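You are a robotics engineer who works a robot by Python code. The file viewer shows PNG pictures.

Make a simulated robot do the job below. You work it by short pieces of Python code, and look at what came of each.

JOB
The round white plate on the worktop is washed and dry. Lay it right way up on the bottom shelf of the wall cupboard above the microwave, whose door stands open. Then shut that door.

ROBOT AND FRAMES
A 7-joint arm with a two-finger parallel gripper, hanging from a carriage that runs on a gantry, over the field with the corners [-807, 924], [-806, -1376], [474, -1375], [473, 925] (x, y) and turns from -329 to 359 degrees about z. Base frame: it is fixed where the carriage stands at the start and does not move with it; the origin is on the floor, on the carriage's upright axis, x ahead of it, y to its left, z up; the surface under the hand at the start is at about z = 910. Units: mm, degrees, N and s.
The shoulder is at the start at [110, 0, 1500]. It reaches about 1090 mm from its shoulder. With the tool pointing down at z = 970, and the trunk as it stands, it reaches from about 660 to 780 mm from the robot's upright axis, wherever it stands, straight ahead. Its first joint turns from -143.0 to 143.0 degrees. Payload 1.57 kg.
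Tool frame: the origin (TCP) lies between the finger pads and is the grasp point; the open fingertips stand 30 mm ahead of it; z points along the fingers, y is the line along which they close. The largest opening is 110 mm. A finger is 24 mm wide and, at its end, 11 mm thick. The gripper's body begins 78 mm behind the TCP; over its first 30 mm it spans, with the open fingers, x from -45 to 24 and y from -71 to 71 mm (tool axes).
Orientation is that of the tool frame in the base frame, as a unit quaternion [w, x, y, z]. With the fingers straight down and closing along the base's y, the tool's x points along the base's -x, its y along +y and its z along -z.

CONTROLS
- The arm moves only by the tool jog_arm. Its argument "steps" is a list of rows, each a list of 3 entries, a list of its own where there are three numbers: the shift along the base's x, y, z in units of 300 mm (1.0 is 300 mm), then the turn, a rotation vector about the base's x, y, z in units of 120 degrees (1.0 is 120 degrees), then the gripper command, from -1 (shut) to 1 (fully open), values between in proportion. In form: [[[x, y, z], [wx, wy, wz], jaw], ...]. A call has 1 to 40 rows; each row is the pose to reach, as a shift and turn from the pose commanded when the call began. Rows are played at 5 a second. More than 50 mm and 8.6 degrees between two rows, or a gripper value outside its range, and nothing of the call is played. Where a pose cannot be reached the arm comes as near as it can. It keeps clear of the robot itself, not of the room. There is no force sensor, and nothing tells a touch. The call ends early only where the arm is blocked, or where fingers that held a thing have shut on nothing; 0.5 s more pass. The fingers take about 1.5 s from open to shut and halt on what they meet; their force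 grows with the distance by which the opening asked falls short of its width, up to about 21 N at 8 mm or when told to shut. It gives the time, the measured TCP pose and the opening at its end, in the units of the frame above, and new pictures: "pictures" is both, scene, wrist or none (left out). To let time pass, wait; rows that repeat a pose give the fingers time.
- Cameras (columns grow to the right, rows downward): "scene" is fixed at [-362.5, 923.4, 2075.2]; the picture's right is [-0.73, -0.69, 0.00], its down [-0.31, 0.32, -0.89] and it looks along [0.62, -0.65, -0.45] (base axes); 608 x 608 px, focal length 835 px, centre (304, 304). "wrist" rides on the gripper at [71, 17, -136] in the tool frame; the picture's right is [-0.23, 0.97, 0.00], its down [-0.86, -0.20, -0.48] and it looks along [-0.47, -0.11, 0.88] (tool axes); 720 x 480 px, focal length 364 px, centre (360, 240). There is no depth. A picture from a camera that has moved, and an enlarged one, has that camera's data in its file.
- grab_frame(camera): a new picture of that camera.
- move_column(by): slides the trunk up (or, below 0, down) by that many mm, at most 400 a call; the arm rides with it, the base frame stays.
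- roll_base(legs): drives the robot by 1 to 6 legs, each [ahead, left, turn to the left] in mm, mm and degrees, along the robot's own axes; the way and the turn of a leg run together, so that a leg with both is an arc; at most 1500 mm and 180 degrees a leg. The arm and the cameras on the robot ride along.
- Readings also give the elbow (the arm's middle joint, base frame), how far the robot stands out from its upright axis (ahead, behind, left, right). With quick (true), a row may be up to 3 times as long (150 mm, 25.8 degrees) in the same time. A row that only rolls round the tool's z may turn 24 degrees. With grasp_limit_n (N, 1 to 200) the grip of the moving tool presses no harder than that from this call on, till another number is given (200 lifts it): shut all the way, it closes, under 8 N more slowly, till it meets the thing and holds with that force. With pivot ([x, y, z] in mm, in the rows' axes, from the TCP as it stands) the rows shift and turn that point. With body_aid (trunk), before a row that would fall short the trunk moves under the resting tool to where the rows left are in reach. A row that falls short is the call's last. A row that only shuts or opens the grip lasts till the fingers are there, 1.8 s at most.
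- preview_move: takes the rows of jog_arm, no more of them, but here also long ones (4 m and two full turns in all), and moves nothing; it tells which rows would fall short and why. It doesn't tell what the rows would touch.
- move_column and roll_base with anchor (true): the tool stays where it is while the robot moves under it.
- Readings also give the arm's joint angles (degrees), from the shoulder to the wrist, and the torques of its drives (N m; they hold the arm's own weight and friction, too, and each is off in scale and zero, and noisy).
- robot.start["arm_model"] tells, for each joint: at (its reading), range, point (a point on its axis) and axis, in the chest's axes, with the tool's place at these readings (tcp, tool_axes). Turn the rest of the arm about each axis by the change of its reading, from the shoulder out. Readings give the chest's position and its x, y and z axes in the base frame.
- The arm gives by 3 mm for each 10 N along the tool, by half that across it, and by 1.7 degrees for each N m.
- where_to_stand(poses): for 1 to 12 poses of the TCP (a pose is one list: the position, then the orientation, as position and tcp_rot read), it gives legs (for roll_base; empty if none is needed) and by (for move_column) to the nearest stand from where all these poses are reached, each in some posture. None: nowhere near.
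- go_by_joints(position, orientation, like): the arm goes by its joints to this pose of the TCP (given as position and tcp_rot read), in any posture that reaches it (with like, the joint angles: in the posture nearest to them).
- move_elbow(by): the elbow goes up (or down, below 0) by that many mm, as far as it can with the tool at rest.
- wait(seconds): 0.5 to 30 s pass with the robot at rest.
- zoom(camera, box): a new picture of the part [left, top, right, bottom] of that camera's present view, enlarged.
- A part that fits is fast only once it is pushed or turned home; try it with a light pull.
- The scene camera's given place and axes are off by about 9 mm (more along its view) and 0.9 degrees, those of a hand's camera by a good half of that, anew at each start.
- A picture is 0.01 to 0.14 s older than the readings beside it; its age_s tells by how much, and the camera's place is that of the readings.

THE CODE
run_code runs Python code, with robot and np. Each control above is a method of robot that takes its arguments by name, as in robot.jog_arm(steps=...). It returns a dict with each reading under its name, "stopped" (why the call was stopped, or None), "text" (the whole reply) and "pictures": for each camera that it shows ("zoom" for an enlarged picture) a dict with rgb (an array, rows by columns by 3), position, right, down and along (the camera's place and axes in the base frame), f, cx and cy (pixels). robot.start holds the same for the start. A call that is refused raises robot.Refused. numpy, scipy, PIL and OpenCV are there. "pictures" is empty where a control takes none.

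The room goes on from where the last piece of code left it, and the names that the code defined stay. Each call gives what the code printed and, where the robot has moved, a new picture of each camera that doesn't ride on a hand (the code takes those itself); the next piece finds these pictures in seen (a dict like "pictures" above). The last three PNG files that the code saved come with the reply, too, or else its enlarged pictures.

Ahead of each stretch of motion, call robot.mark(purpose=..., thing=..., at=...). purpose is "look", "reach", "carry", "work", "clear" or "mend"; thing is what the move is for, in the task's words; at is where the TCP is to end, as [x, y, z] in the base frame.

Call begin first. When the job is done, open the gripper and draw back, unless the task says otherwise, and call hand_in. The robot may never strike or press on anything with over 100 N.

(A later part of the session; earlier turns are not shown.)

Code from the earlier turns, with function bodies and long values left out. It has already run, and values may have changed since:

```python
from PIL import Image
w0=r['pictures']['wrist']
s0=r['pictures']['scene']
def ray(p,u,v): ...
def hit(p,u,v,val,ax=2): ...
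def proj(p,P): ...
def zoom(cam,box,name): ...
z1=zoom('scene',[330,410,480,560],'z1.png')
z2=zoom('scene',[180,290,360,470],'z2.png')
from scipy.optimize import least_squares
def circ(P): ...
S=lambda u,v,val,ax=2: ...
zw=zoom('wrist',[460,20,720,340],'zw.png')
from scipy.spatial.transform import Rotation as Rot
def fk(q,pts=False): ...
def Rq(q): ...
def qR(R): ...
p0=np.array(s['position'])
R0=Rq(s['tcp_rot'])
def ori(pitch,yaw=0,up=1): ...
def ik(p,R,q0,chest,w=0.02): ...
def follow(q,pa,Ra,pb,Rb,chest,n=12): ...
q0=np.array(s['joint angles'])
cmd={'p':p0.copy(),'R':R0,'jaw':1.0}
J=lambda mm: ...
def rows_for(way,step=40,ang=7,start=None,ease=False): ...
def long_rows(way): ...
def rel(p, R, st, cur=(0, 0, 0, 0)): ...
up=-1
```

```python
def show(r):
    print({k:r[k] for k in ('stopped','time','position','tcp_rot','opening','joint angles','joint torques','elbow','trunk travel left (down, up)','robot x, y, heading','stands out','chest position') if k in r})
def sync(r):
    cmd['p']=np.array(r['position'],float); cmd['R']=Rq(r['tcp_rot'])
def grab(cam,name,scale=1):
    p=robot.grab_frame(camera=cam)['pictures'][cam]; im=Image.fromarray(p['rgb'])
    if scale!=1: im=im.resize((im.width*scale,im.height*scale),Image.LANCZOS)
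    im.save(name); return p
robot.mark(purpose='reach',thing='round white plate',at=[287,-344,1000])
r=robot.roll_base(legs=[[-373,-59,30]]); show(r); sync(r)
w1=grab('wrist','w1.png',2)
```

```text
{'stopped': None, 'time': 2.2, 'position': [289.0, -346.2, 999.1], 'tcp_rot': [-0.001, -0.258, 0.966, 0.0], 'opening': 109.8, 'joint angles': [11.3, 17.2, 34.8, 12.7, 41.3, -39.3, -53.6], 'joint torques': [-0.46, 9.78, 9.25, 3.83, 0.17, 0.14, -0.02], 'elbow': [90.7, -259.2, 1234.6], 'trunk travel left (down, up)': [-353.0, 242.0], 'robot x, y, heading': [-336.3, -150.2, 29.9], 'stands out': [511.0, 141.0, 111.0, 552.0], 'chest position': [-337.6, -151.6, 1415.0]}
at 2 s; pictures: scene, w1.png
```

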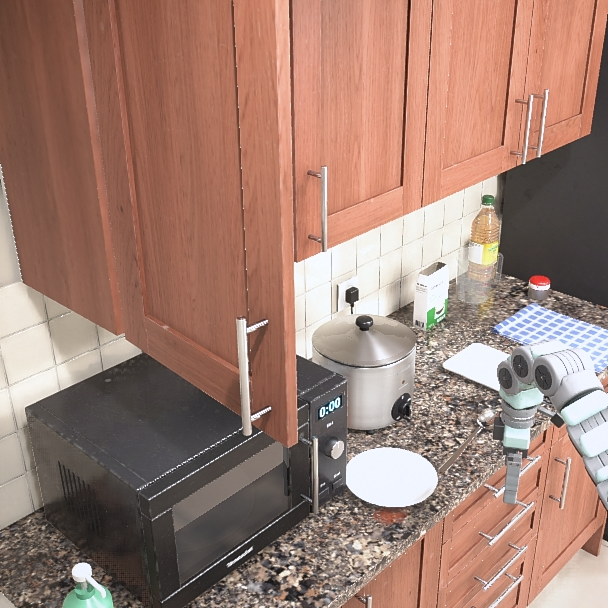

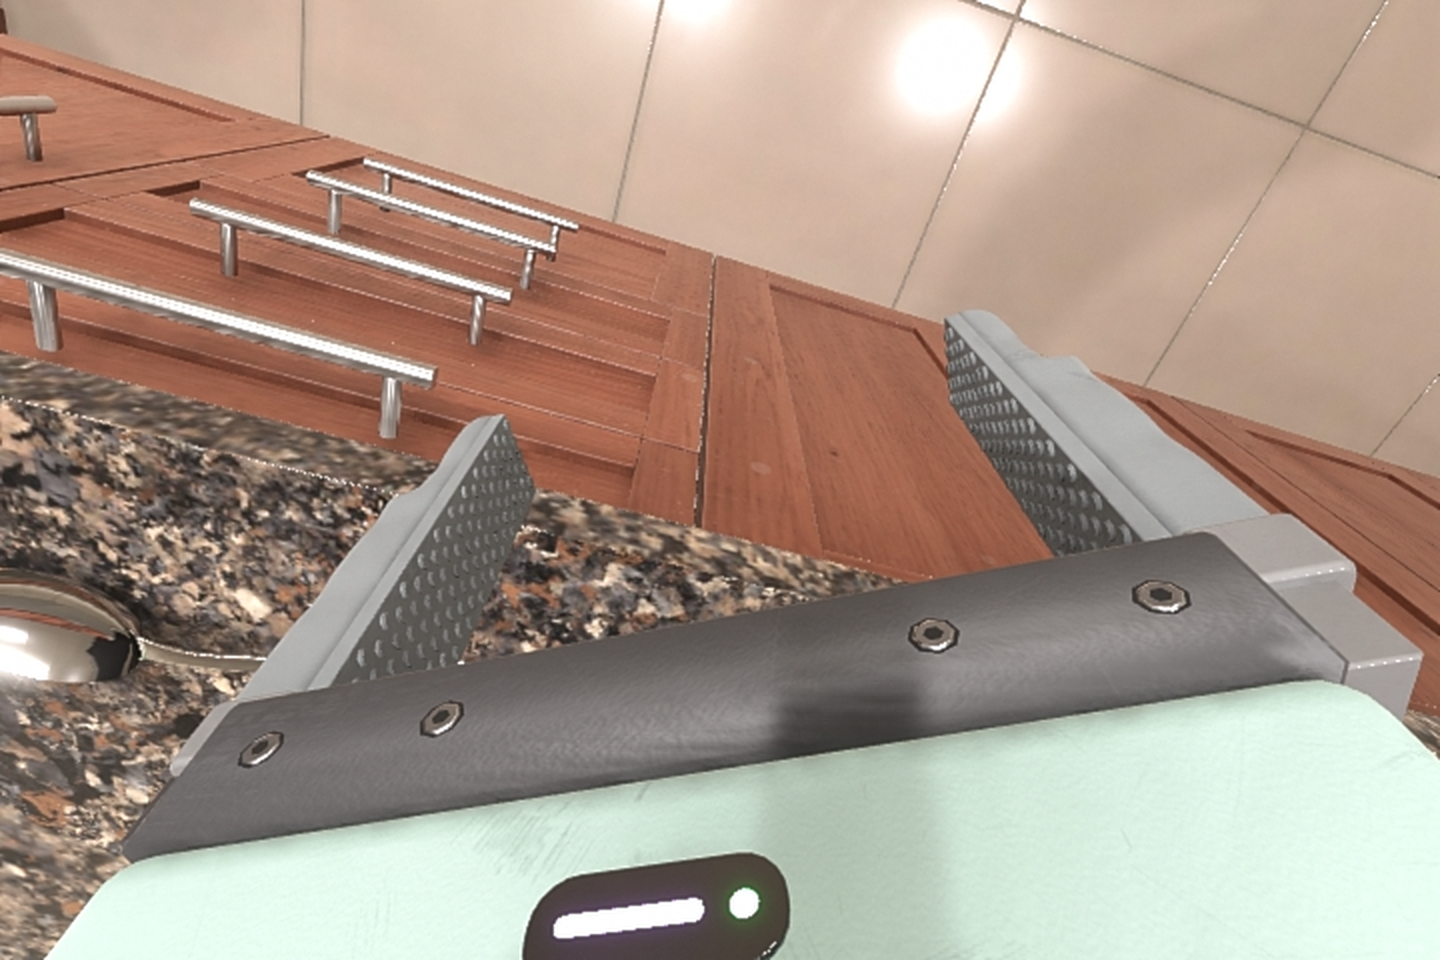

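```python
print([hit(w1,u/2,v/2,380.3,0) for u,v in[(0,397),(200,445),(390,493),(560,535),(740,579)]])
z6=zoom('scene',[340,430,445,535],'z6.png')
def go(way,step=40,ang=7,check=True,**kw):
    rows=rows_for(way,step,ang)
    if check:
        t=robot.preview_move(steps=rows)['text']
        if 'every row' not in t: print('NOT MOVED',t); return None
    r=robot.jog_arm(steps=rows,**kw); show(r)
    cmd['p'],cmd['R'],cmd['jaw']=np.array(way[-1][0],float),way[-1][1],way[-1][2]
    if r['stopped']: print(r['text']); sync(r)
    return r
robot.mark(purpose='reach',thing='round white plate',at=[335,-246,945])
r=go([([335,-246,945],ori(13,0,-1),J(36))],ang=8)
w2=grab('wrist','w2.png',2)
```

```text
[array([ 380.3, -578. ,  901.1]), array([ 380.3, -513.4,  900.1]), array([ 380.3, -446.7,  900.7]), array([ 380.3, -383.2,  900.6]), array([ 380.3, -311.4,  900.2])]
z6.png (608, 608, 3) 4836.4 -208.5 -729.6
{'stopped': None, 'time': 5.3, 'position': [335.6, -244.6, 945.6], 'tcp_rot': [-0.438, 0.554, -0.554, 0.441], 'opening': 36.0, 'joint angles': [28.3, -2.6, 25.3, 24.1, 15.0, -3.9, -54.2], 'joint torques': [-0.61, 6.56, 8.11, 3.94, -0.27, 0.66, -0.05], 'elbow': [-144.5, -262.6, 1023.3], 'trunk travel left (down, up)': [-353.0, 242.0], 'robot x, y, heading': [-336.7, -150.2, 29.9], 'stands out': [573.0, 140.0, 111.0, 445.0], 'chest position': [-337.4, -151.2, 1414.5]}
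at 5 s; pictures: scene, z6.png, w2.png
```

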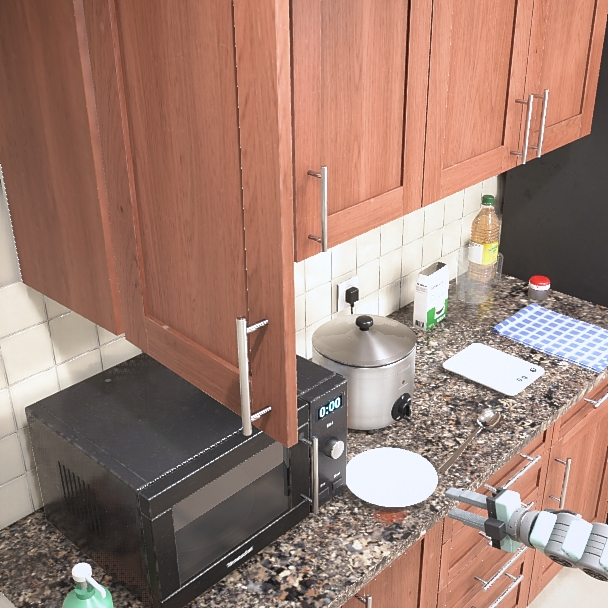

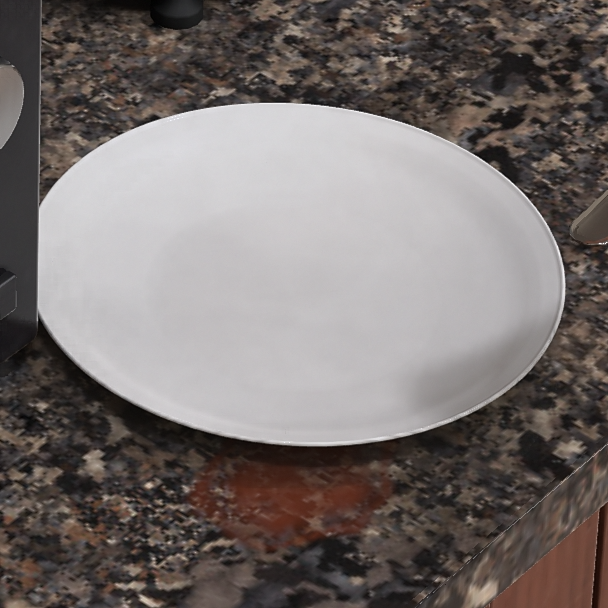

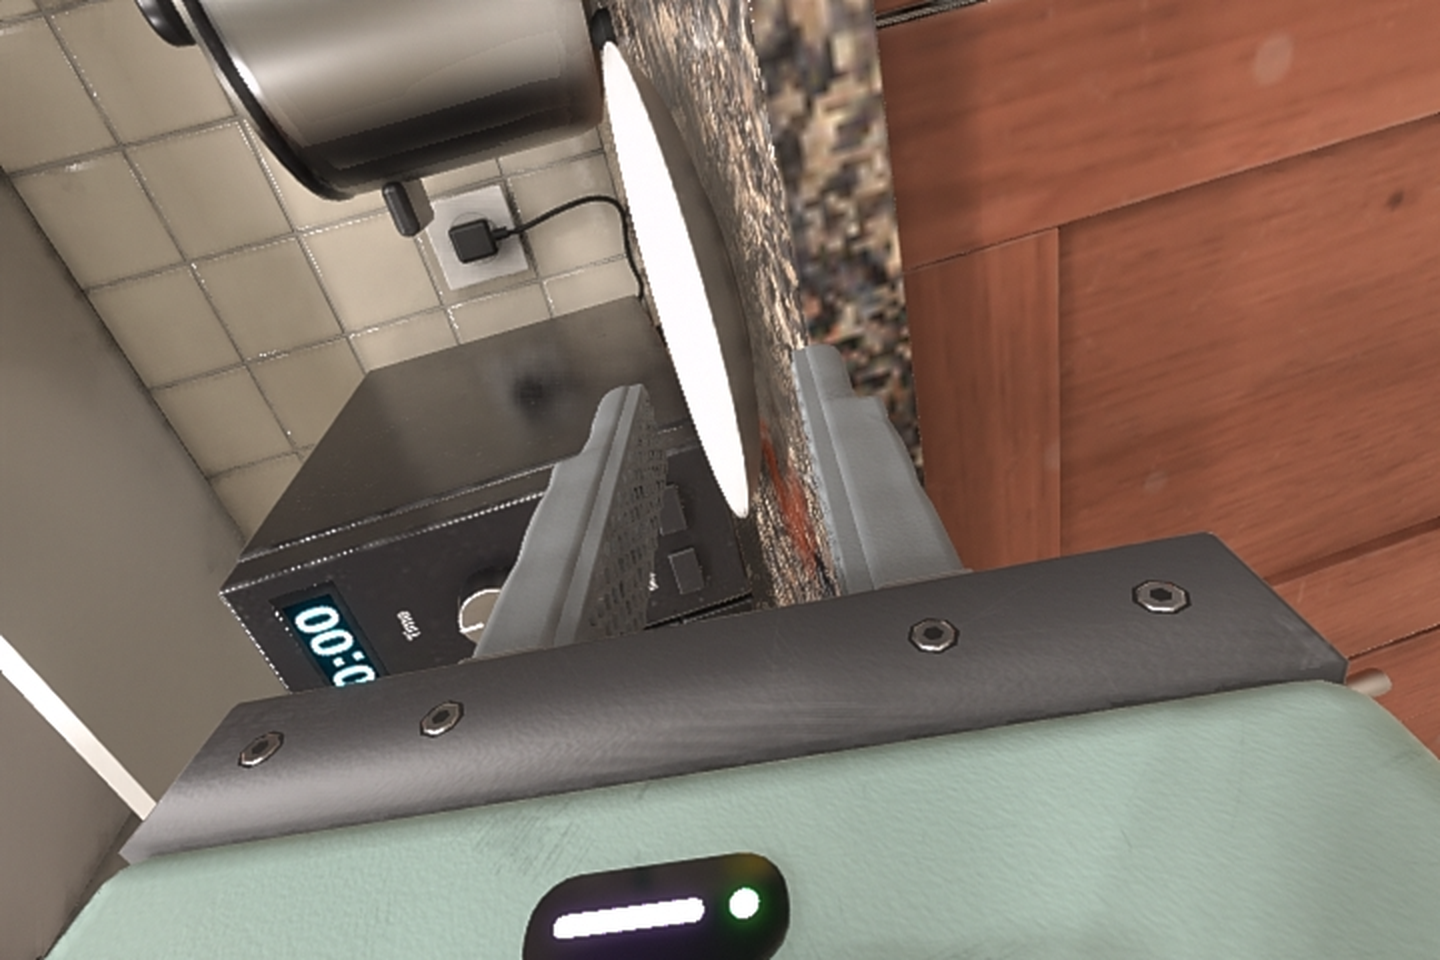

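```python
import cv2
def upright(p,name,yaw,pitch,f,size=(1400,800),gamma=1.0):
    A=Rot.from_euler('z',yaw,degrees=True)*Rot.from_euler('y',pitch,degrees=True)
    v={'position':np.array(p['position']),'along':A.apply([1,0,0]),'right':A.apply([0,-1,0]),'down':A.apply([0,0,-1]),'f':f,'cx':size[0]/2,'cy':size[1]/2}
    K=lambda c:np.array([[c['f'],0,c['cx']-.5],[0,c['f'],c['cy']-.5],[0,0,1]])@np.array([c['right'],c['down'],c['along']])
    im=cv2.warpPerspective(p['rgb'],K(v)@np.linalg.inv(K(p)),size,flags=cv2.INTER_CUBIC)
    im=(255*(im/255.)**gamma).astype(np.uint8); v['rgb']=im; Image.fromarray(im).save(name); return v
zw2=zoom('wrist',[170,10,560,270],'zw2.png')
print(w2['position'])
u2=upright(zw2,'u2.png',14,6,1700,gamma=0.7)
zw3=zoom('wrist',[280,150,460,270],'zw3.png')
```

```text
zw2.png (480, 720, 3) 671.0 350.8 424.6
[ 200.  -317.7  958.2]
zw3.png (480, 720, 3) 1453.9 320.0 360.0
at 5 s; pictures: zw2.png, u2.png, zw3.png
```

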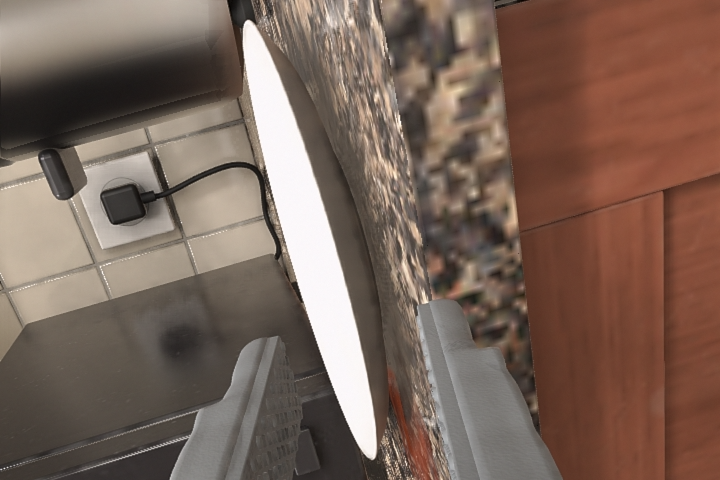

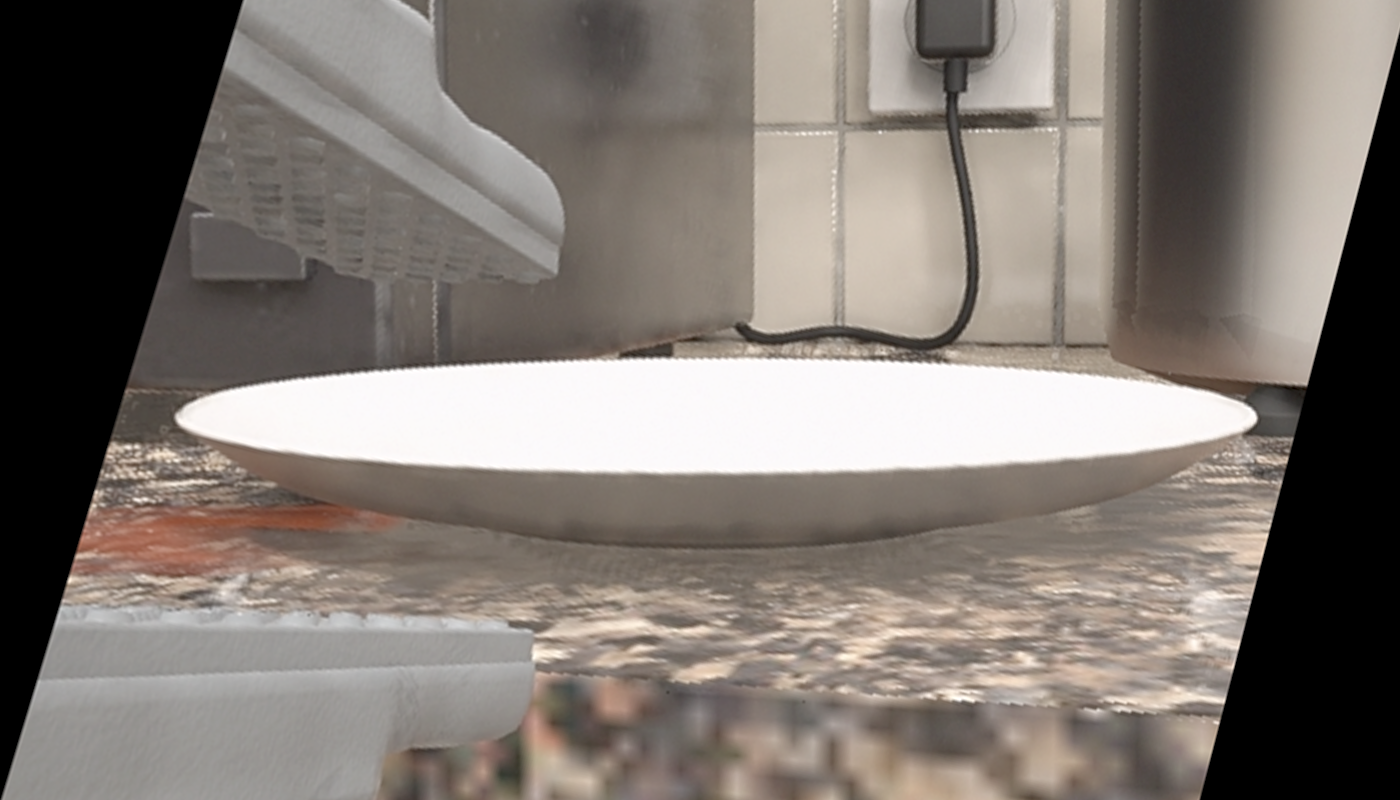

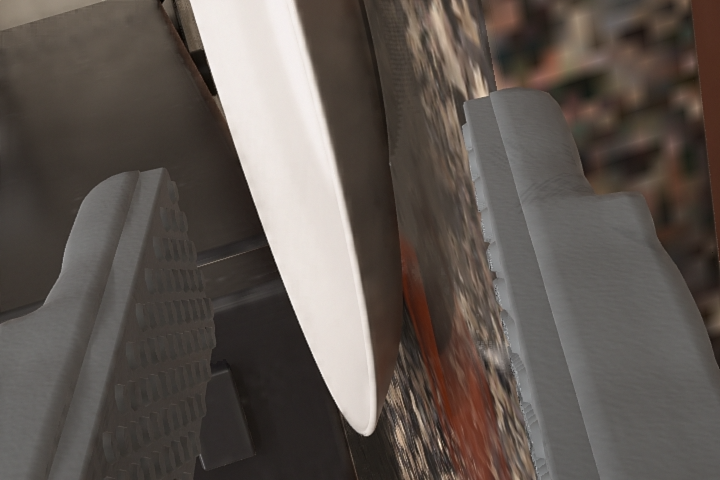

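```python
zs=zoom('scene',[420,460,540,580],'zs.png')
pose0=(p0,R0); pose1=(np.array([289.0,-346.2,999.1]),Rq([-0.001,-0.258,0.966,0])); pose2=(np.array([335.6,-244.6,945.6]),Rq([-0.438,0.554,-0.554,0.441]))
def corr(p,c,Rt=None):
    Rt=Rt if Rt is not None else Rot.identity()
    D=Rot.from_rotvec(Rt.apply(np.radians(c[3:6]))); q=dict(p)
    q['position']=np.array(p['position'])+Rt.apply(c[:3])
    for k in('right','down','along'): q[k]=D.apply(p[k])
    return q
rimU=[(175,419),(250,383),(400,365),(550,359),(700,358),(850,360),(1000,367),(1150,381),(1258,420),(1150,453),(1000,467),(850,473),(700,474),(550,473),(400,465),(250,447)]
rim6=[(280,103),(370,112),(450,140),(520,190),(566,285),(540,360),(470,415),(400,438),(320,446),(220,435),(130,403),(60,352),(42,203),(90,155),(180,113)]
rimZ=[(718,57),(660,102),(610,162),(570,225),(548,275),(541,320)]
def dcurve(p,pts,C):
    uv=proj(p,C); a=uv[:-1]; d=uv[1:]-a; out=[]
    for x in np.array(pts,float):
        t=np.clip(((x-a)*d).sum(1)/(d*d).sum(1),0,1); e=x-(a+t[:,None]*d); i=np.argmin((e*e).sum(1))
        out.append((d[i,0]*e[i,1]-d[i,1]*e[i,0])/np.linalg.norm(d[i]))
    return np.array(out)/p['f']*600
def dline(p,pts,P,D):
    n=np.cross(np.array(P)-p['position'],D); n/=np.linalg.norm(n)
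    return np.array([ray(p,u,v)[1]@n for u,v in pts])*600
th=np.linspace(0,2*np.pi,241)
def res(x,parts=False):
    cw,cs=x[:6],x[6:12]; xe,zc,yaw,cx,cy,rr,zr=x[12:19]
    C=np.c_[cx+rr*np.cos(th),cy+rr*np.sin(th),zr+0*th]; E=[xe,-300,zc]; D=[-np.sin(np.radians(yaw)),np.cos(np.radians(yaw)),0]
    W0,ZW,W1,U2,Z3=corr(w0,cw,R0),corr(zw,cw,R0),corr(w1,cw,pose1[1]),corr(u2,cw,pose2[1]),corr(zw3,cw,pose2[1])
    T=lambda po,v:po[0]+po[1].apply(v)
    o=[cw[:3]/3,cw[3:]/.35,cs[:3]/7,cs[3:]/.6,[yaw/.3],
     dcurve(ZW,rimZ,C),dcurve(U2,rimU,C),2*dcurve(corr(z6,cs),rim6,C),
     dline(W0,[(0,148),(300,68),(560,3)],E,D),dline(W1,np.array([(0,397),(200,445),(390,493),(560,535),(740,579)])/2,E,D),dline(U2,[(540,673),(880,694),(1218,717)],E,D),
     2*dline(corr(z1,cs),[(215,603),(380,467),(508,357)],E,D),
     (proj(W0,T(pose0,[x[19],-54.9,x[20]]))-[251,208]),(proj(W0,T(pose0,[x[19],54.9,x[20]]))-[472,158.5]),
     (proj(Z3,T(pose2,[x[19],-18,x[20]]))-[165,168])/3,(proj(Z3,T(pose2,[x[19],18,x[20]]))-[464,102])/3,[(x[19]-10)/2,(x[20]-30)/1]]
    return o if parts else np.concatenate(o)
x0=np.r_[np.zeros(12),380,903,0,508,-242,102,925,10,30]
F=least_squares(res,x0); X=F.x
np.set_printoptions(precision=2)
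print(X); print(np.sqrt(np.diag(np.linalg.inv(F.jac.T@F.jac))))
for o in res(X,True): print(np.array(o))
np.set_printoptions(precision=1)
```

```text
zs.png (608, 608, 3) 4231.8 -587.7 -790.4
[  -1.24   -3.4    -6.07    0.01   -0.34   -0.18    1.46    2.15    0.05
    0.63   -0.36    0.31  383.26  909.13    0.07  514.7  -237.4   101.
  928.56   11.06   28.32]
[1.23 0.38 0.56 0.1  0.23 0.11 5.94 6.29 6.52 0.24 0.3  0.28 0.91 0.46
 0.13 1.35 0.91 0.51 0.39 0.85 0.75]
[-0.41 -1.13 -2.02]
[ 0.03 -0.97 -0.51]
[0.21 0.31 0.01]
[ 1.06 -0.6   0.51]
[0.22]
[ 0.09  2.28 -1.79 -2.01  0.74  1.08]
[-0.52  0.43  0.71  0.08 -0.41 -0.34 -0.24  0.19 -0.35  0.08 -0.07 -0.25
 -0.4   0.37  0.57  0.56]
[-0.01  0.4   0.31 -0.16 -0.34 -0.27  0.06 -0.02 -0.17 -0.2   0.02  0.42
 -0.42 -0.56  0.23]
[ 0.9  -1.29  1.83]
[ 0.23 -0.75 -0.19 -0.31 -0.8 ]
[-0.52  0.49  0.75]
[-0.   -0.52  0.2 ]
[ 1.83 -3.41]
[ 0.63 -2.62]
[1.08 1.58]
[-3.37  2.84]
[ 0.53 -1.68]
at 5 s; pictures: zs.png
```

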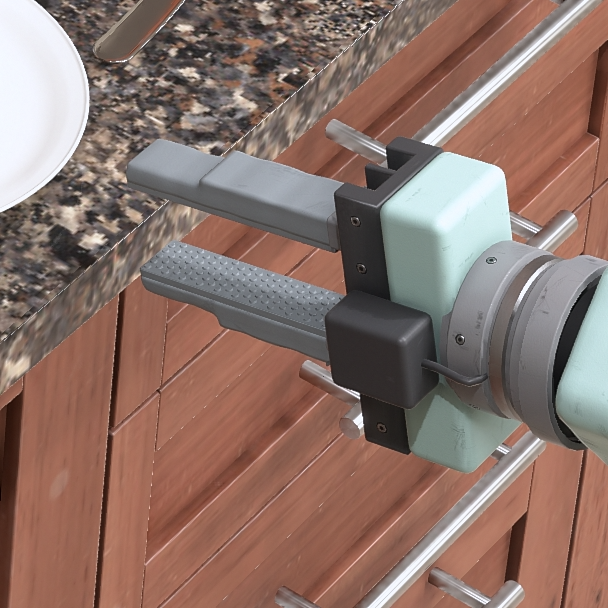

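```python
za=zoom('wrist',[270,10,390,90],'za.png'); zb=zoom('wrist',[300,80,420,160],'zb.png'); zc_=zoom('wrist',[300,150,420,230],'zc.png')
for p,n in((za,'za.png'),(zb,'zb.png'),(zc_,'zc.png')):
    Image.fromarray((255*np.clip(p['rgb']/200.,0,1)**.6).astype(np.uint8)).resize((1440,960),Image.LANCZOS).save(n)
print(w2['position'],zw2['position'],za['position'])
for w,po in((w0,pose0),(w1,pose1),(w2,pose2)):
    print(po[1].inv().apply(w['position']-po[0]),np.round(po[1].inv().apply([w['right'],w['down'],w['along']]),4).tolist())
```

```text
za.png (480, 720, 3) 2180.9 540.0 1380.0
zb.png (480, 720, 3) 2180.9 360.0 960.0
zc.png (480, 720, 3) 2180.9 360.0 540.0
[ 200.  -317.7  958.2] [ 200.  -317.7  958.2] [ 200.  -317.7  958.2]
[  71.3   17.7 -134.4] [[-0.2295, 0.9733, 0.0016], [-0.8543, -0.2007, -0.4795], [-0.4664, -0.1114, 0.8776]]
[  72.4   16.5 -134.2] [[-0.2268, 0.9739, 0.0028], [-0.8548, -0.1977, -0.4799], [-0.4668, -0.1112, 0.8773]]
[  73.5   18.8 -134.7] [[-0.2269, 0.9739, 0.0011], [-0.8547, -0.1986, -0.4796], [-0.4669, -0.1097, 0.8775]]
at 5 s; pictures: za.png, zb.png, zc.png
```

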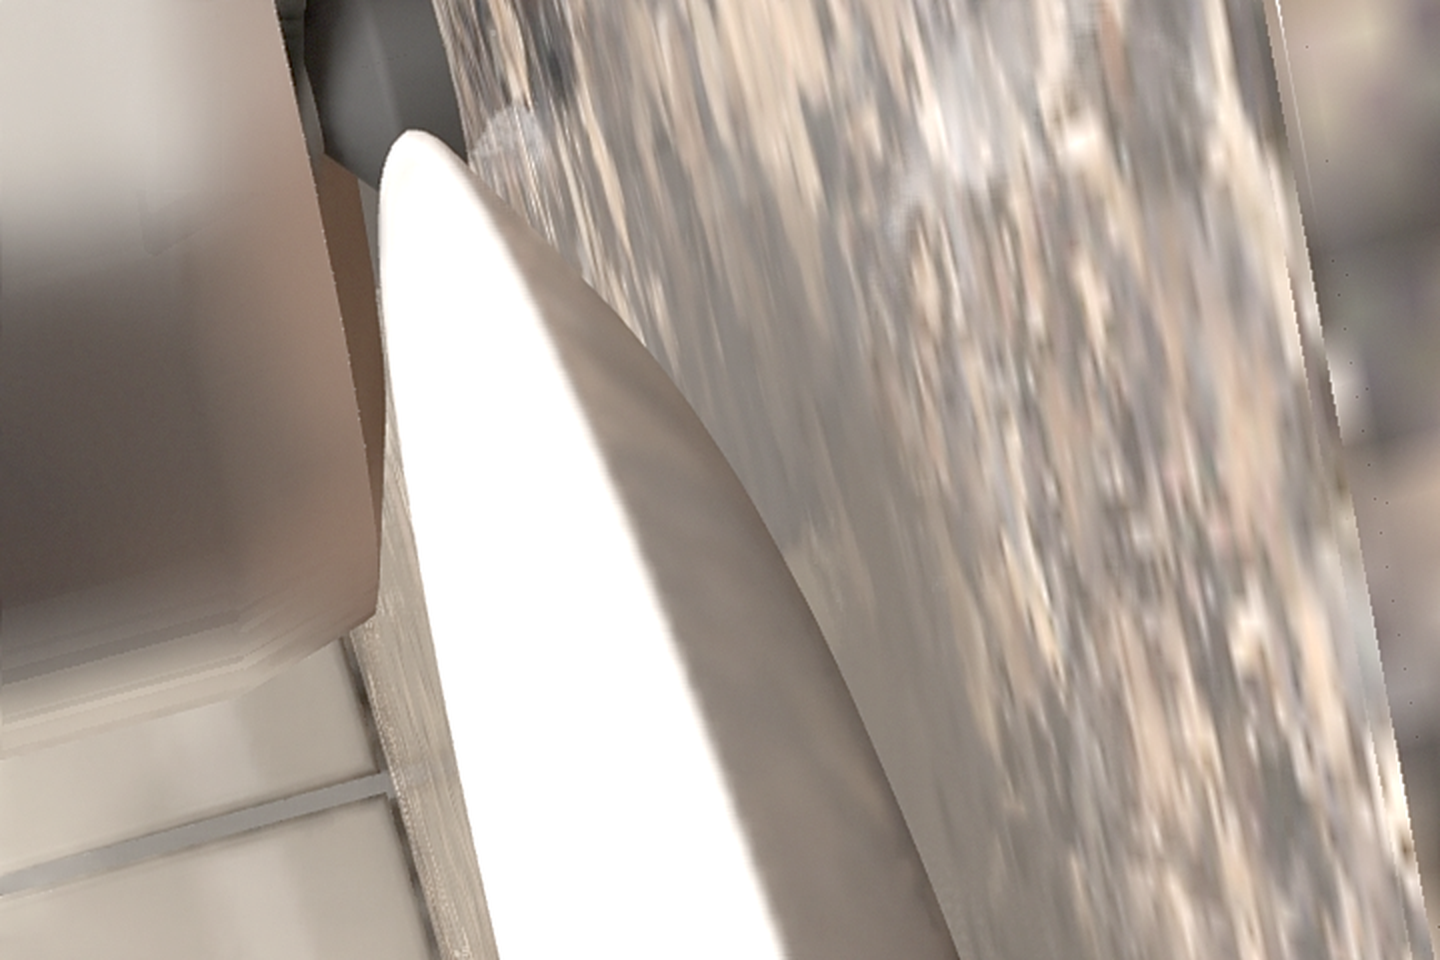

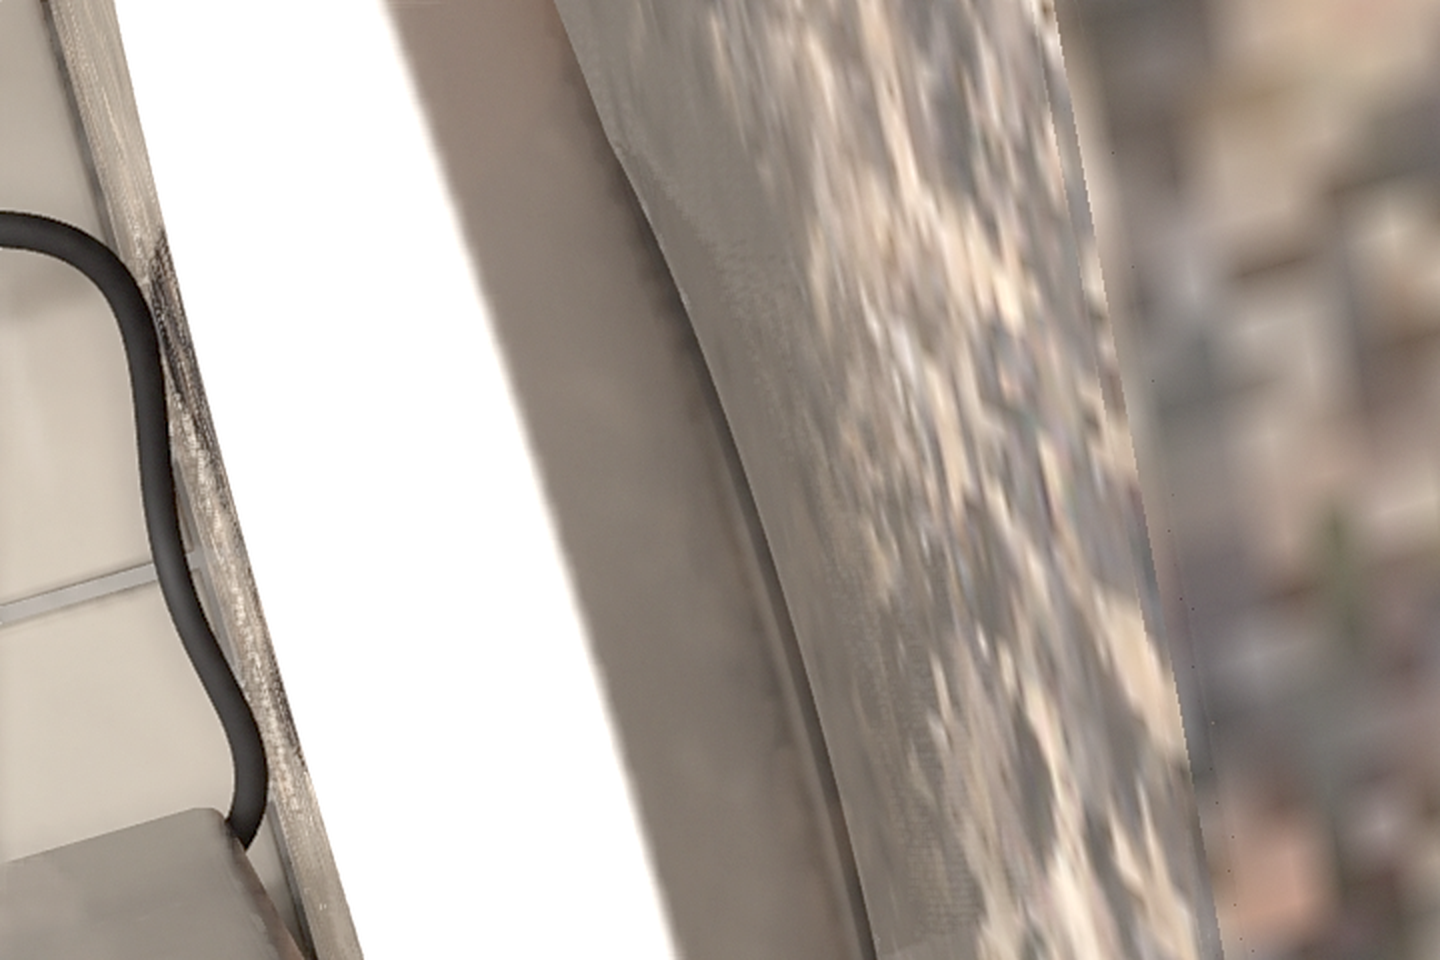

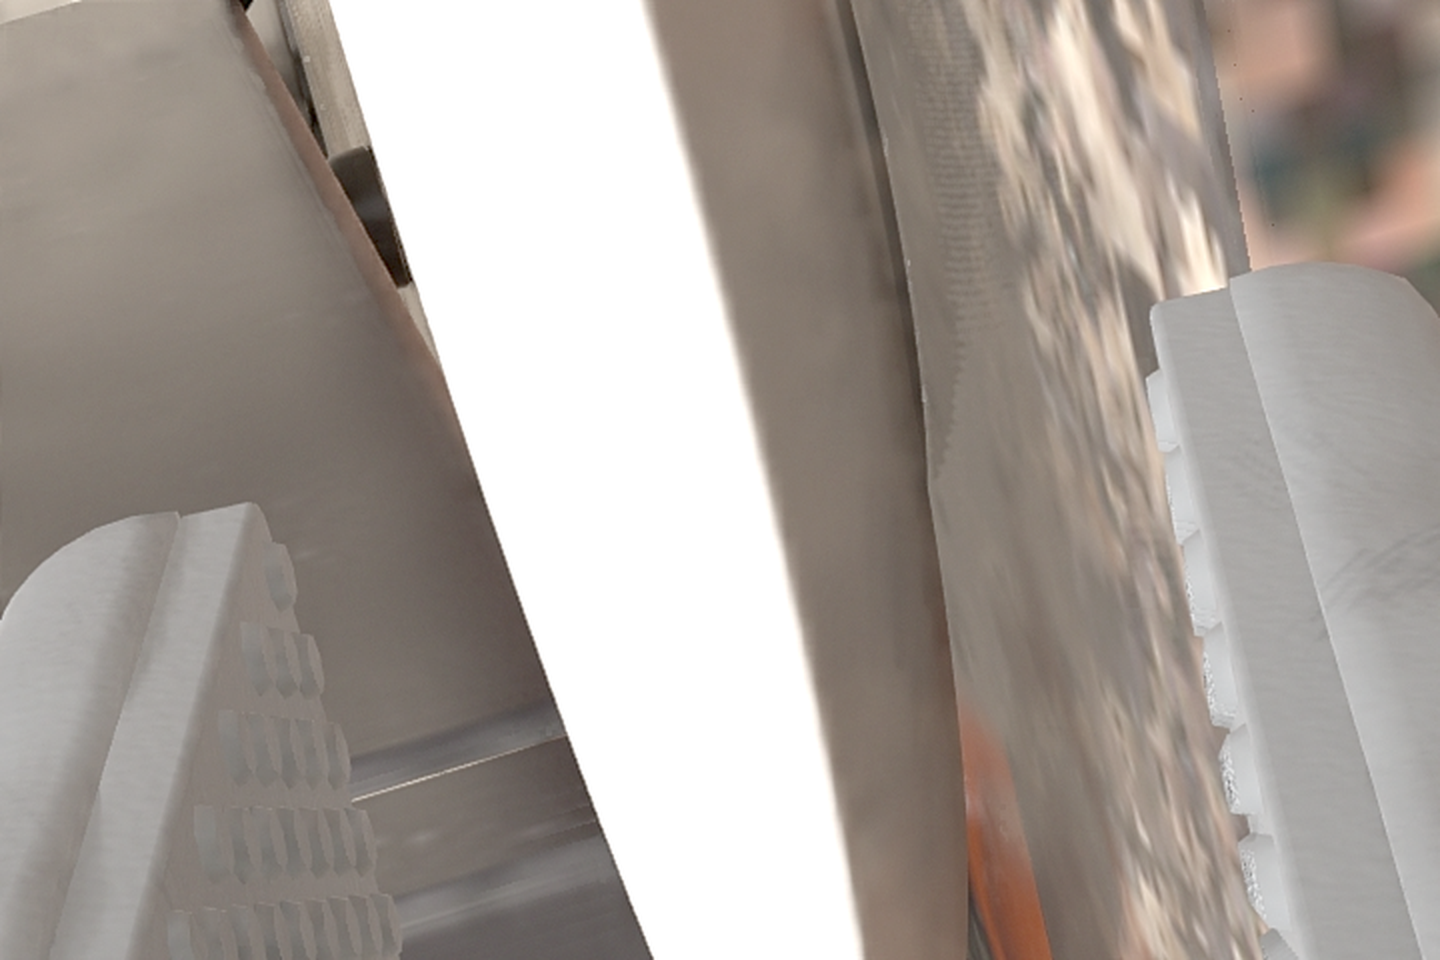

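```python
MP=np.array([71.5,17.3,-135.4]); MA=np.mean([po[1].inv().apply([w['right'],w['down'],w['along']]) for w,po in((w0,pose0),(w1,pose1),(w2,pose2))],0)
def mount(p):
    q=dict(p); q['position']=MP.copy(); q['right'],q['down'],q['along']=MA; return q
def avg(p,po):
    q=dict(p); q['position']=(p['position']+po[0]+po[1].apply(MP))/2; return q
def sh(p,d):
    q=dict(p); q['position']=p['position']+d; return q
def res(x,parts=False):
    cw,cs=x[:6],x[6:12]; xe,zc,yaw,cx,cy,rr,zr=x[12:19]; d=x[22:31].reshape(3,3); g=x[21]
    C=np.c_[cx+rr*np.cos(th),cy+rr*np.sin(th),zr+0*th]; E=[xe,-300,zc]; D=[-np.sin(np.radians(yaw)),np.cos(np.radians(yaw)),0]
    c=lambda p,po,i:sh(corr(avg(p,po),cw,po[1]),d[i])
    W0,ZW,W1,U2=c(w0,pose0,0),c(zw,pose0,0),c(w1,pose1,1),c(u2,pose2,2)
    M0,M3=corr(mount(w0),cw),corr(mount(zc_),cw)
    Cf=np.c_[cx+x[31]*np.cos(th),cy+x[31]*np.sin(th),zc+0*th]
    o=[cw[:3]/3,cw[3:]/.35,cs[:3]/7,cs[3:]/.6,[yaw/.3],d.ravel()/.6,
     dcurve(ZW,rimZ,C)/2,dcurve(U2,rimU,C),2*dcurve(corr(z6,cs),rim6,C),
     dline(W0,[(0,148),(300,68),(560,3)],E,D)/2,dline(W1,np.array([(0,397),(200,445),(390,493),(560,535),(740,579)])/2,E,D),dline(c(zb,pose2,2),[(1051/2,0),(1220/2,480)],E,D),
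     2*dline(corr(z1,cs),[(215,603),(380,467),(508,357)],E,D),
     dcurve(c(zb,pose2,2),np.array([(650,220),(720,395),(800,650),(873,955)])/2,Cf),dcurve(c(zc_,pose2,2),np.array([(905,260),(924,420)])/2,Cf),
     (proj(M0,[x[19],-54.9-g,x[20]])-[250,207.5]),(proj(M0,[x[19],54.9+g,x[20]])-[472,158]),
     (proj(M3,[x[19],-18-g,x[20]])-[253/2,501/2])/3,(proj(M3,[x[19],18+g,x[20]])-[1150/2,303/2])/3,[(x[19]-11.5)/1,(x[20]-30)/1,(g-.5)/.4],
     (proj(corr(zs,cs),pose2[0]+pose2[1].apply([x[19],18,x[20]]))-[174,241])/4,(proj(corr(zs,cs),pose2[0]+pose2[1].apply([-x[19],18,x[20]]))-[140,268])/4]
    return o if parts else np.concatenate(o)
x0=np.r_[np.zeros(12),380,903,0,508,-242,102,925,10,30,.5,np.zeros(9),55]
F=least_squares(res,x0); X=F.x
np.set_printoptions(precision=2)
print(X); print(np.sqrt(np.diag(np.linalg.inv(F.jac.T@F.jac))))
for o in res(X,True): print(np.array(o))
cw,cs=X[:6].copy(),X[6:12].copy()
cal=lambda p,po:corr(avg(p,po),cw,po[1])
A=sh(cal(za,pose2),X[28:31]); B=sh(cal(zw3,pose2),X[28:31])
rays=[ray(A,u/2,v/2) for u,v in[(450,148),(500,198),(550,247),(600,297),(650,353),(700,420),(750,500),(800,590),(850,692),(900,810),(958,958)]]
raysB=[ray(B,u,v) for u,v in[(378,425),(390,380),(400,335),(403,300),(401,260),(397,210)]]
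def zin(o,d,r):
    a=d[:2]@d[:2]; e=o[:2]-X[15:17]; b=e@d[:2]; c=e@e-r*r; disc=b*b-a*c
    return -1e9 if disc<0 else o[2]+d[2]*(-b-np.sqrt(disc))/a
for r_ in (100,97,94,91,88,85,82,79,75,70,65): print(r_,round(max(zin(o,d,r_) for o,d in rays)-X[13],1),round(max(zin(o,d,r_) for o,d in raysB)-X[13],1))
M=corr(mount(zw3),cw)
print([hit(M,u,v,10,0) for u,v in[(464,102),(520,88),(550,93),(570,125),(592,193),(642,193),(690,280)]])
np.set_printoptions(precision=1)
```

```text
[  -0.5    -2.11   -4.52    0.03   -0.23   -0.12    3.97   -2.56   -0.3
    0.57   -0.1     0.46  381.51  909.19    0.07  512.98 -238.34  100.22
  928.15   11.1    29.27    0.77   -0.25   -0.19   -0.12    0.5     0.
    0.35   -0.2     0.06   -0.04   54.68]
[1.1  0.36 0.82 0.1  0.25 0.12 6.05 6.15 6.5  0.22 0.26 0.26 0.86 0.69
 0.15 1.1  0.87 0.48 0.67 0.64 0.75 0.19 0.52 0.57 0.58 0.54 0.6  0.57
 0.58 0.56 0.55 1.87]
[-0.17 -0.7  -1.51]
[ 0.08 -0.64 -0.35]
[ 0.57 -0.37 -0.04]
[ 0.95 -0.16  0.77]
[0.23]
[-0.42 -0.31 -0.2   0.83  0.    0.58 -0.33  0.1  -0.06]
[ 0.3   1.23 -0.95 -1.15  0.15  0.27]
[-0.8   0.46  0.78  0.15 -0.36 -0.31 -0.24  0.15 -0.28  0.22  0.07 -0.13
 -0.3   0.43  0.58  0.49]
[ 0.17  0.67  0.67  0.29  0.06 -0.1   0.08 -0.02 -0.13 -0.07  0.26  0.76
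 -0.19 -0.42  0.35]
[ 0.34 -0.53  1.2 ]
[ 0.38 -0.57  0.02 -0.07 -0.55]
[0.17 0.2 ]
[-0.11 -0.37  0.56]
[-0.16  0.21  0.16 -0.24]
[ 0.29 -0.21]
[ 0.88 -0.43]
[0.54 0.33]
[-0.19 -0.19]
[-0.37 -0.02]
[-0.4  -0.73  0.68]
[-0.15 -0.52]
[ 0.34 -0.57]
100 18.6 18.1
97 16.5 15.0
94 14.3 13.8
91 12.1 12.2
88 10.2 9.8
85 8.6 8.5
82 7.4 7.1
79 6.5 6.2
75 5.5 5.0
70 4.4 3.7
65 3.2 2.3
[array([10.  , 18.98, 31.89]), array([10.  , 26.01, 32.49]), array([10.  , 29.16, 28.46]), array([10.  , 29.83, 16.79]), array([10.  , 29.11, -2.9 ]), array([10.  , 33.69, -5.41]), array([ 10.  ,  34.03, -25.44])]
at 5 s; pictures: none, as the robot has not moved
```

```python
def tri(*rs):
    A=np.zeros((3,3));b=np.zeros(3)
    for o,d in rs: M=np.eye(3)-np.outer(d,d);A+=M;b+=M@o
    P=np.linalg.solve(A,b); return P,[round(float(np.linalg.norm(np.cross(P-o,d))),1) for o,d in rs]
S0=corr(s0,cs); W2=cal(w2,pose2); U2=cal(u2,pose2)
S=lambda u,v,val,ax=2:hit(S0,u/2,v/2,val,ax)
P,e=tri(ray(corr(z2,cs),566,305),ray(W2,221/2,592/2)); print('micro top right front',P,e,np.linalg.norm(P[:2]-X[15:17]))
P,e=tri(ray(S0,704/2,587/2),ray(W2,470/2,241/2)); print('plug',P,e)
print('wall',S(0,1060,909),S(85,1017,909),S(826,605,909),hit(U2,1000,345,909))
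for xw in (980,990,1000): print(xw,'cupboard underside at wall',hit(W2,5,87,xw,0),hit(W2,104,240,xw,0),S(45,565,xw,0))
for z in (1400,1410,1420): print('cup bottom',z,S(45,565,z),S(232,670,z),S(250,668,z),S(252,680,z),S(578,896,z),S(594,888,z),S(594,524,z),S(1135,287,z))
```

```text
micro top right front [ 562.  -146.7 1191.4] [0.4, 0.4] 103.96500390210987
plug [ 769.8 -324.8 1130.2] [118.2, 118.2]
wall [993.3 419.  909. ] [988.9 325.5 909. ] [1007.2 -965.9  909. ] [ 941.6 -261.2  909. ]
980 cupboard underside at wall [ 980.  -383.4 1398.1] [ 980.   -80.  1397.7] [ 980.   286.2 1421. ]
990 cupboard underside at wall [ 990.  -384.3 1403.7] [ 990.   -77.  1403.3] [ 990.   281.5 1416.1]
1000 cupboard underside at wall [1000.  -385.1 1409.3] [1000.   -73.9 1408.9] [1000.   276.7 1411.2]
cup bottom 1400 [1023.   265.8 1400. ] [ 720.5  263.5 1400. ] [ 712.4  251.1 1400. ] [ 694.1  262.  1400. ] [ 289.9  285.7 1400. ] [ 288.3  272.1 1400. ] [ 708.7 -157.  1400. ] [  724.9 -1276.9  1400. ]
cup bottom 1410 [1002.5  275.5 1410. ] [ 704.5  273.2 1410. ] [ 696.5  261.  1410. ] [ 678.5  271.8 1410. ] [ 280.2  295.2 1410. ] [ 278.7  281.7 1410. ] [ 692.9 -141.1 1410. ] [  708.8 -1244.3  1410. ]
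cup bottom 1420 [ 982.   285.2 1420. ] [ 688.5  282.9 1420. ] [ 680.6  270.9 1420. ] [ 662.9  281.5 1420. ] [ 270.6  304.6 1420. ] [ 269.1  291.3 1420. ] [ 677.1 -125.1 1420. ] [  692.8 -1211.8  1420. ]
at 5 s; pictures: none, as the robot has not moved
```

```python
def tcp_for_tip(tip,R,g): return np.array(tip,float)-R.apply([0,g/2,30])
Rg=ori(30,0,-1)
pg=tcp_for_tip([427.5,-238.5,917.7],Rg,16)
robot.mark(purpose='reach',thing='round white plate',at=pg.tolist())
pp=tcp_for_tip([409,-238.5,922],Rg,16); print(pg,pp)
r=go([(pp,Rg,J(16))],step=15,ang=4)
pose3=(np.array(r['position']),Rq(r['tcp_rot']))
zw4=zoom('wrist',[270,100,450,220],'zw4.png')
zs4=zoom('scene',[385,455,485,555],'zs4.png')
w3=grab('wrist','w3.png')
print(pose3[0]+pose3[1].apply([0,8,30]), w3['position']-pose3[1].apply(MP))
```

```text
[ 405.5 -238.5  939.6] [ 387.  -238.5  943.9]
{'stopped': None, 'time': 6.8, 'position': [386.3, -237.0, 944.5], 'tcp_rot': [-0.355, 0.612, -0.612, 0.354], 'opening': 16.2, 'joint angles': [12.1, -0.6, 36.7, 21.3, 50.2, -9.8, -62.6], 'joint torques': [0.44, 7.25, 12.28, 0.54, -0.41, 0.86, -0.02], 'elbow': [-58.7, -282.4, 1104.6], 'trunk travel left (down, up)': [-353.0, 242.0], 'robot x, y, heading': [-336.7, -150.2, 29.9], 'stands out': [622.0, 140.0, 112.0, 464.0], 'chest position': [-337.4, -151.2, 1415.0]}
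zw4.png (480, 720, 3) 1453.9 360.0 560.0
zs4.png (608, 608, 3) 5078.2 -492.5 -918.1
[ 408.3 -237.   922.6] [ 388.1 -237.9  944.3]
at 7 s; pictures: scene, zw4.png, zs4.png, w3.png
```

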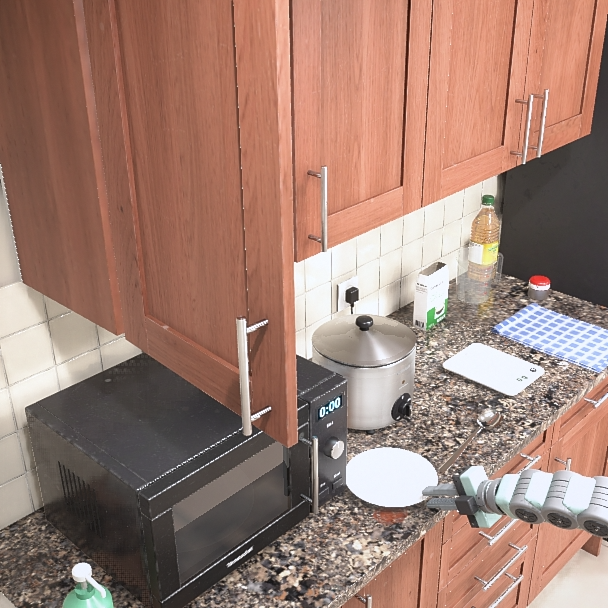

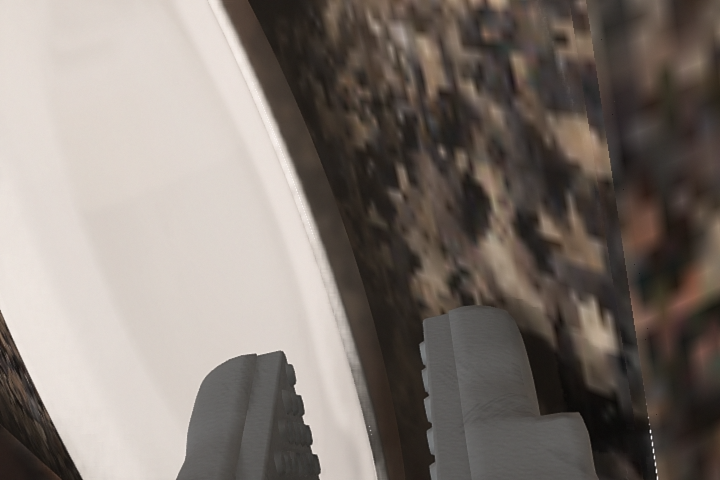

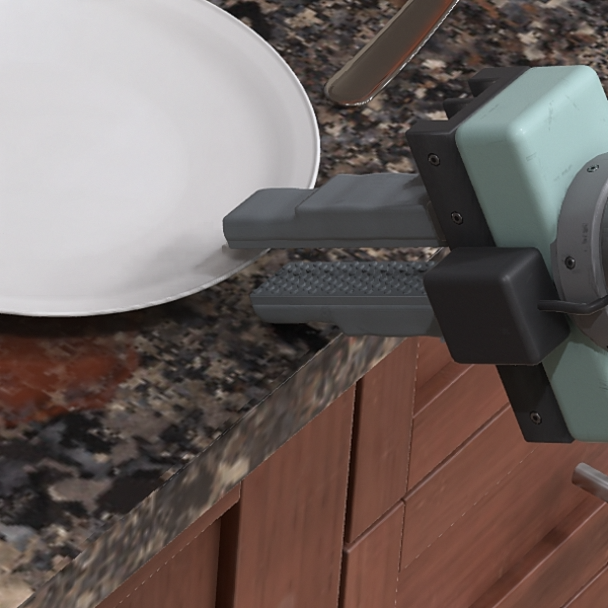

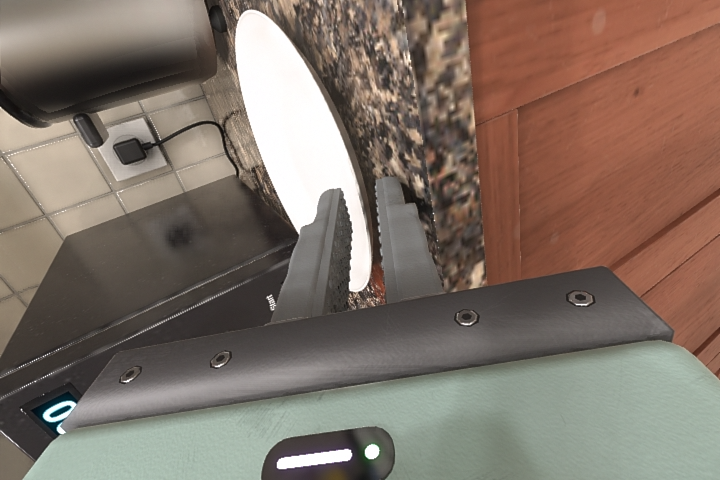

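```python
def overlay(p,curves,name,k=2):
    im=cv2.resize(np.ascontiguousarray(p['rgb']),None,fx=k,fy=k,interpolation=cv2.INTER_CUBIC)
    for C in curves:
        C=np.atleast_2d(C); C=C[(C-p['position'])@p['along']>10]
        for u,v in proj(p,C)*k:
            if abs(u)<5000 and abs(v)<5000: cv2.circle(im,(int(u),int(v)),1,(0,255,0),-1)
    Image.fromarray(im).save(name)
C=np.c_[X[15]+X[17]*np.cos(th),X[16]+X[17]*np.sin(th),X[18]+0*th]; E=np.array([[X[12],y,X[13]] for y in range(-400,0,3)])
overlay(cal(zw4,pose3),[C,E],'o1.png'); overlay(cal(w3,pose3),[C,E],'o2.png')
tips=[pose3[0]+pose3[1].apply([a,b,29.3]) for a in(-11,11) for b in(-8.8,8.8)]
overlay(corr(zs4,cs),[C,E,np.array(tips)],'o3.png')
print(robot.preview_move(steps=rows_for([(pg,Rg,0),(pg+[-15,-8,30],Rg,0)],step=5))['text'])
```

```text
every row is in reach
at 7 s; pictures: scene, o1.png, o2.png, o3.png
```

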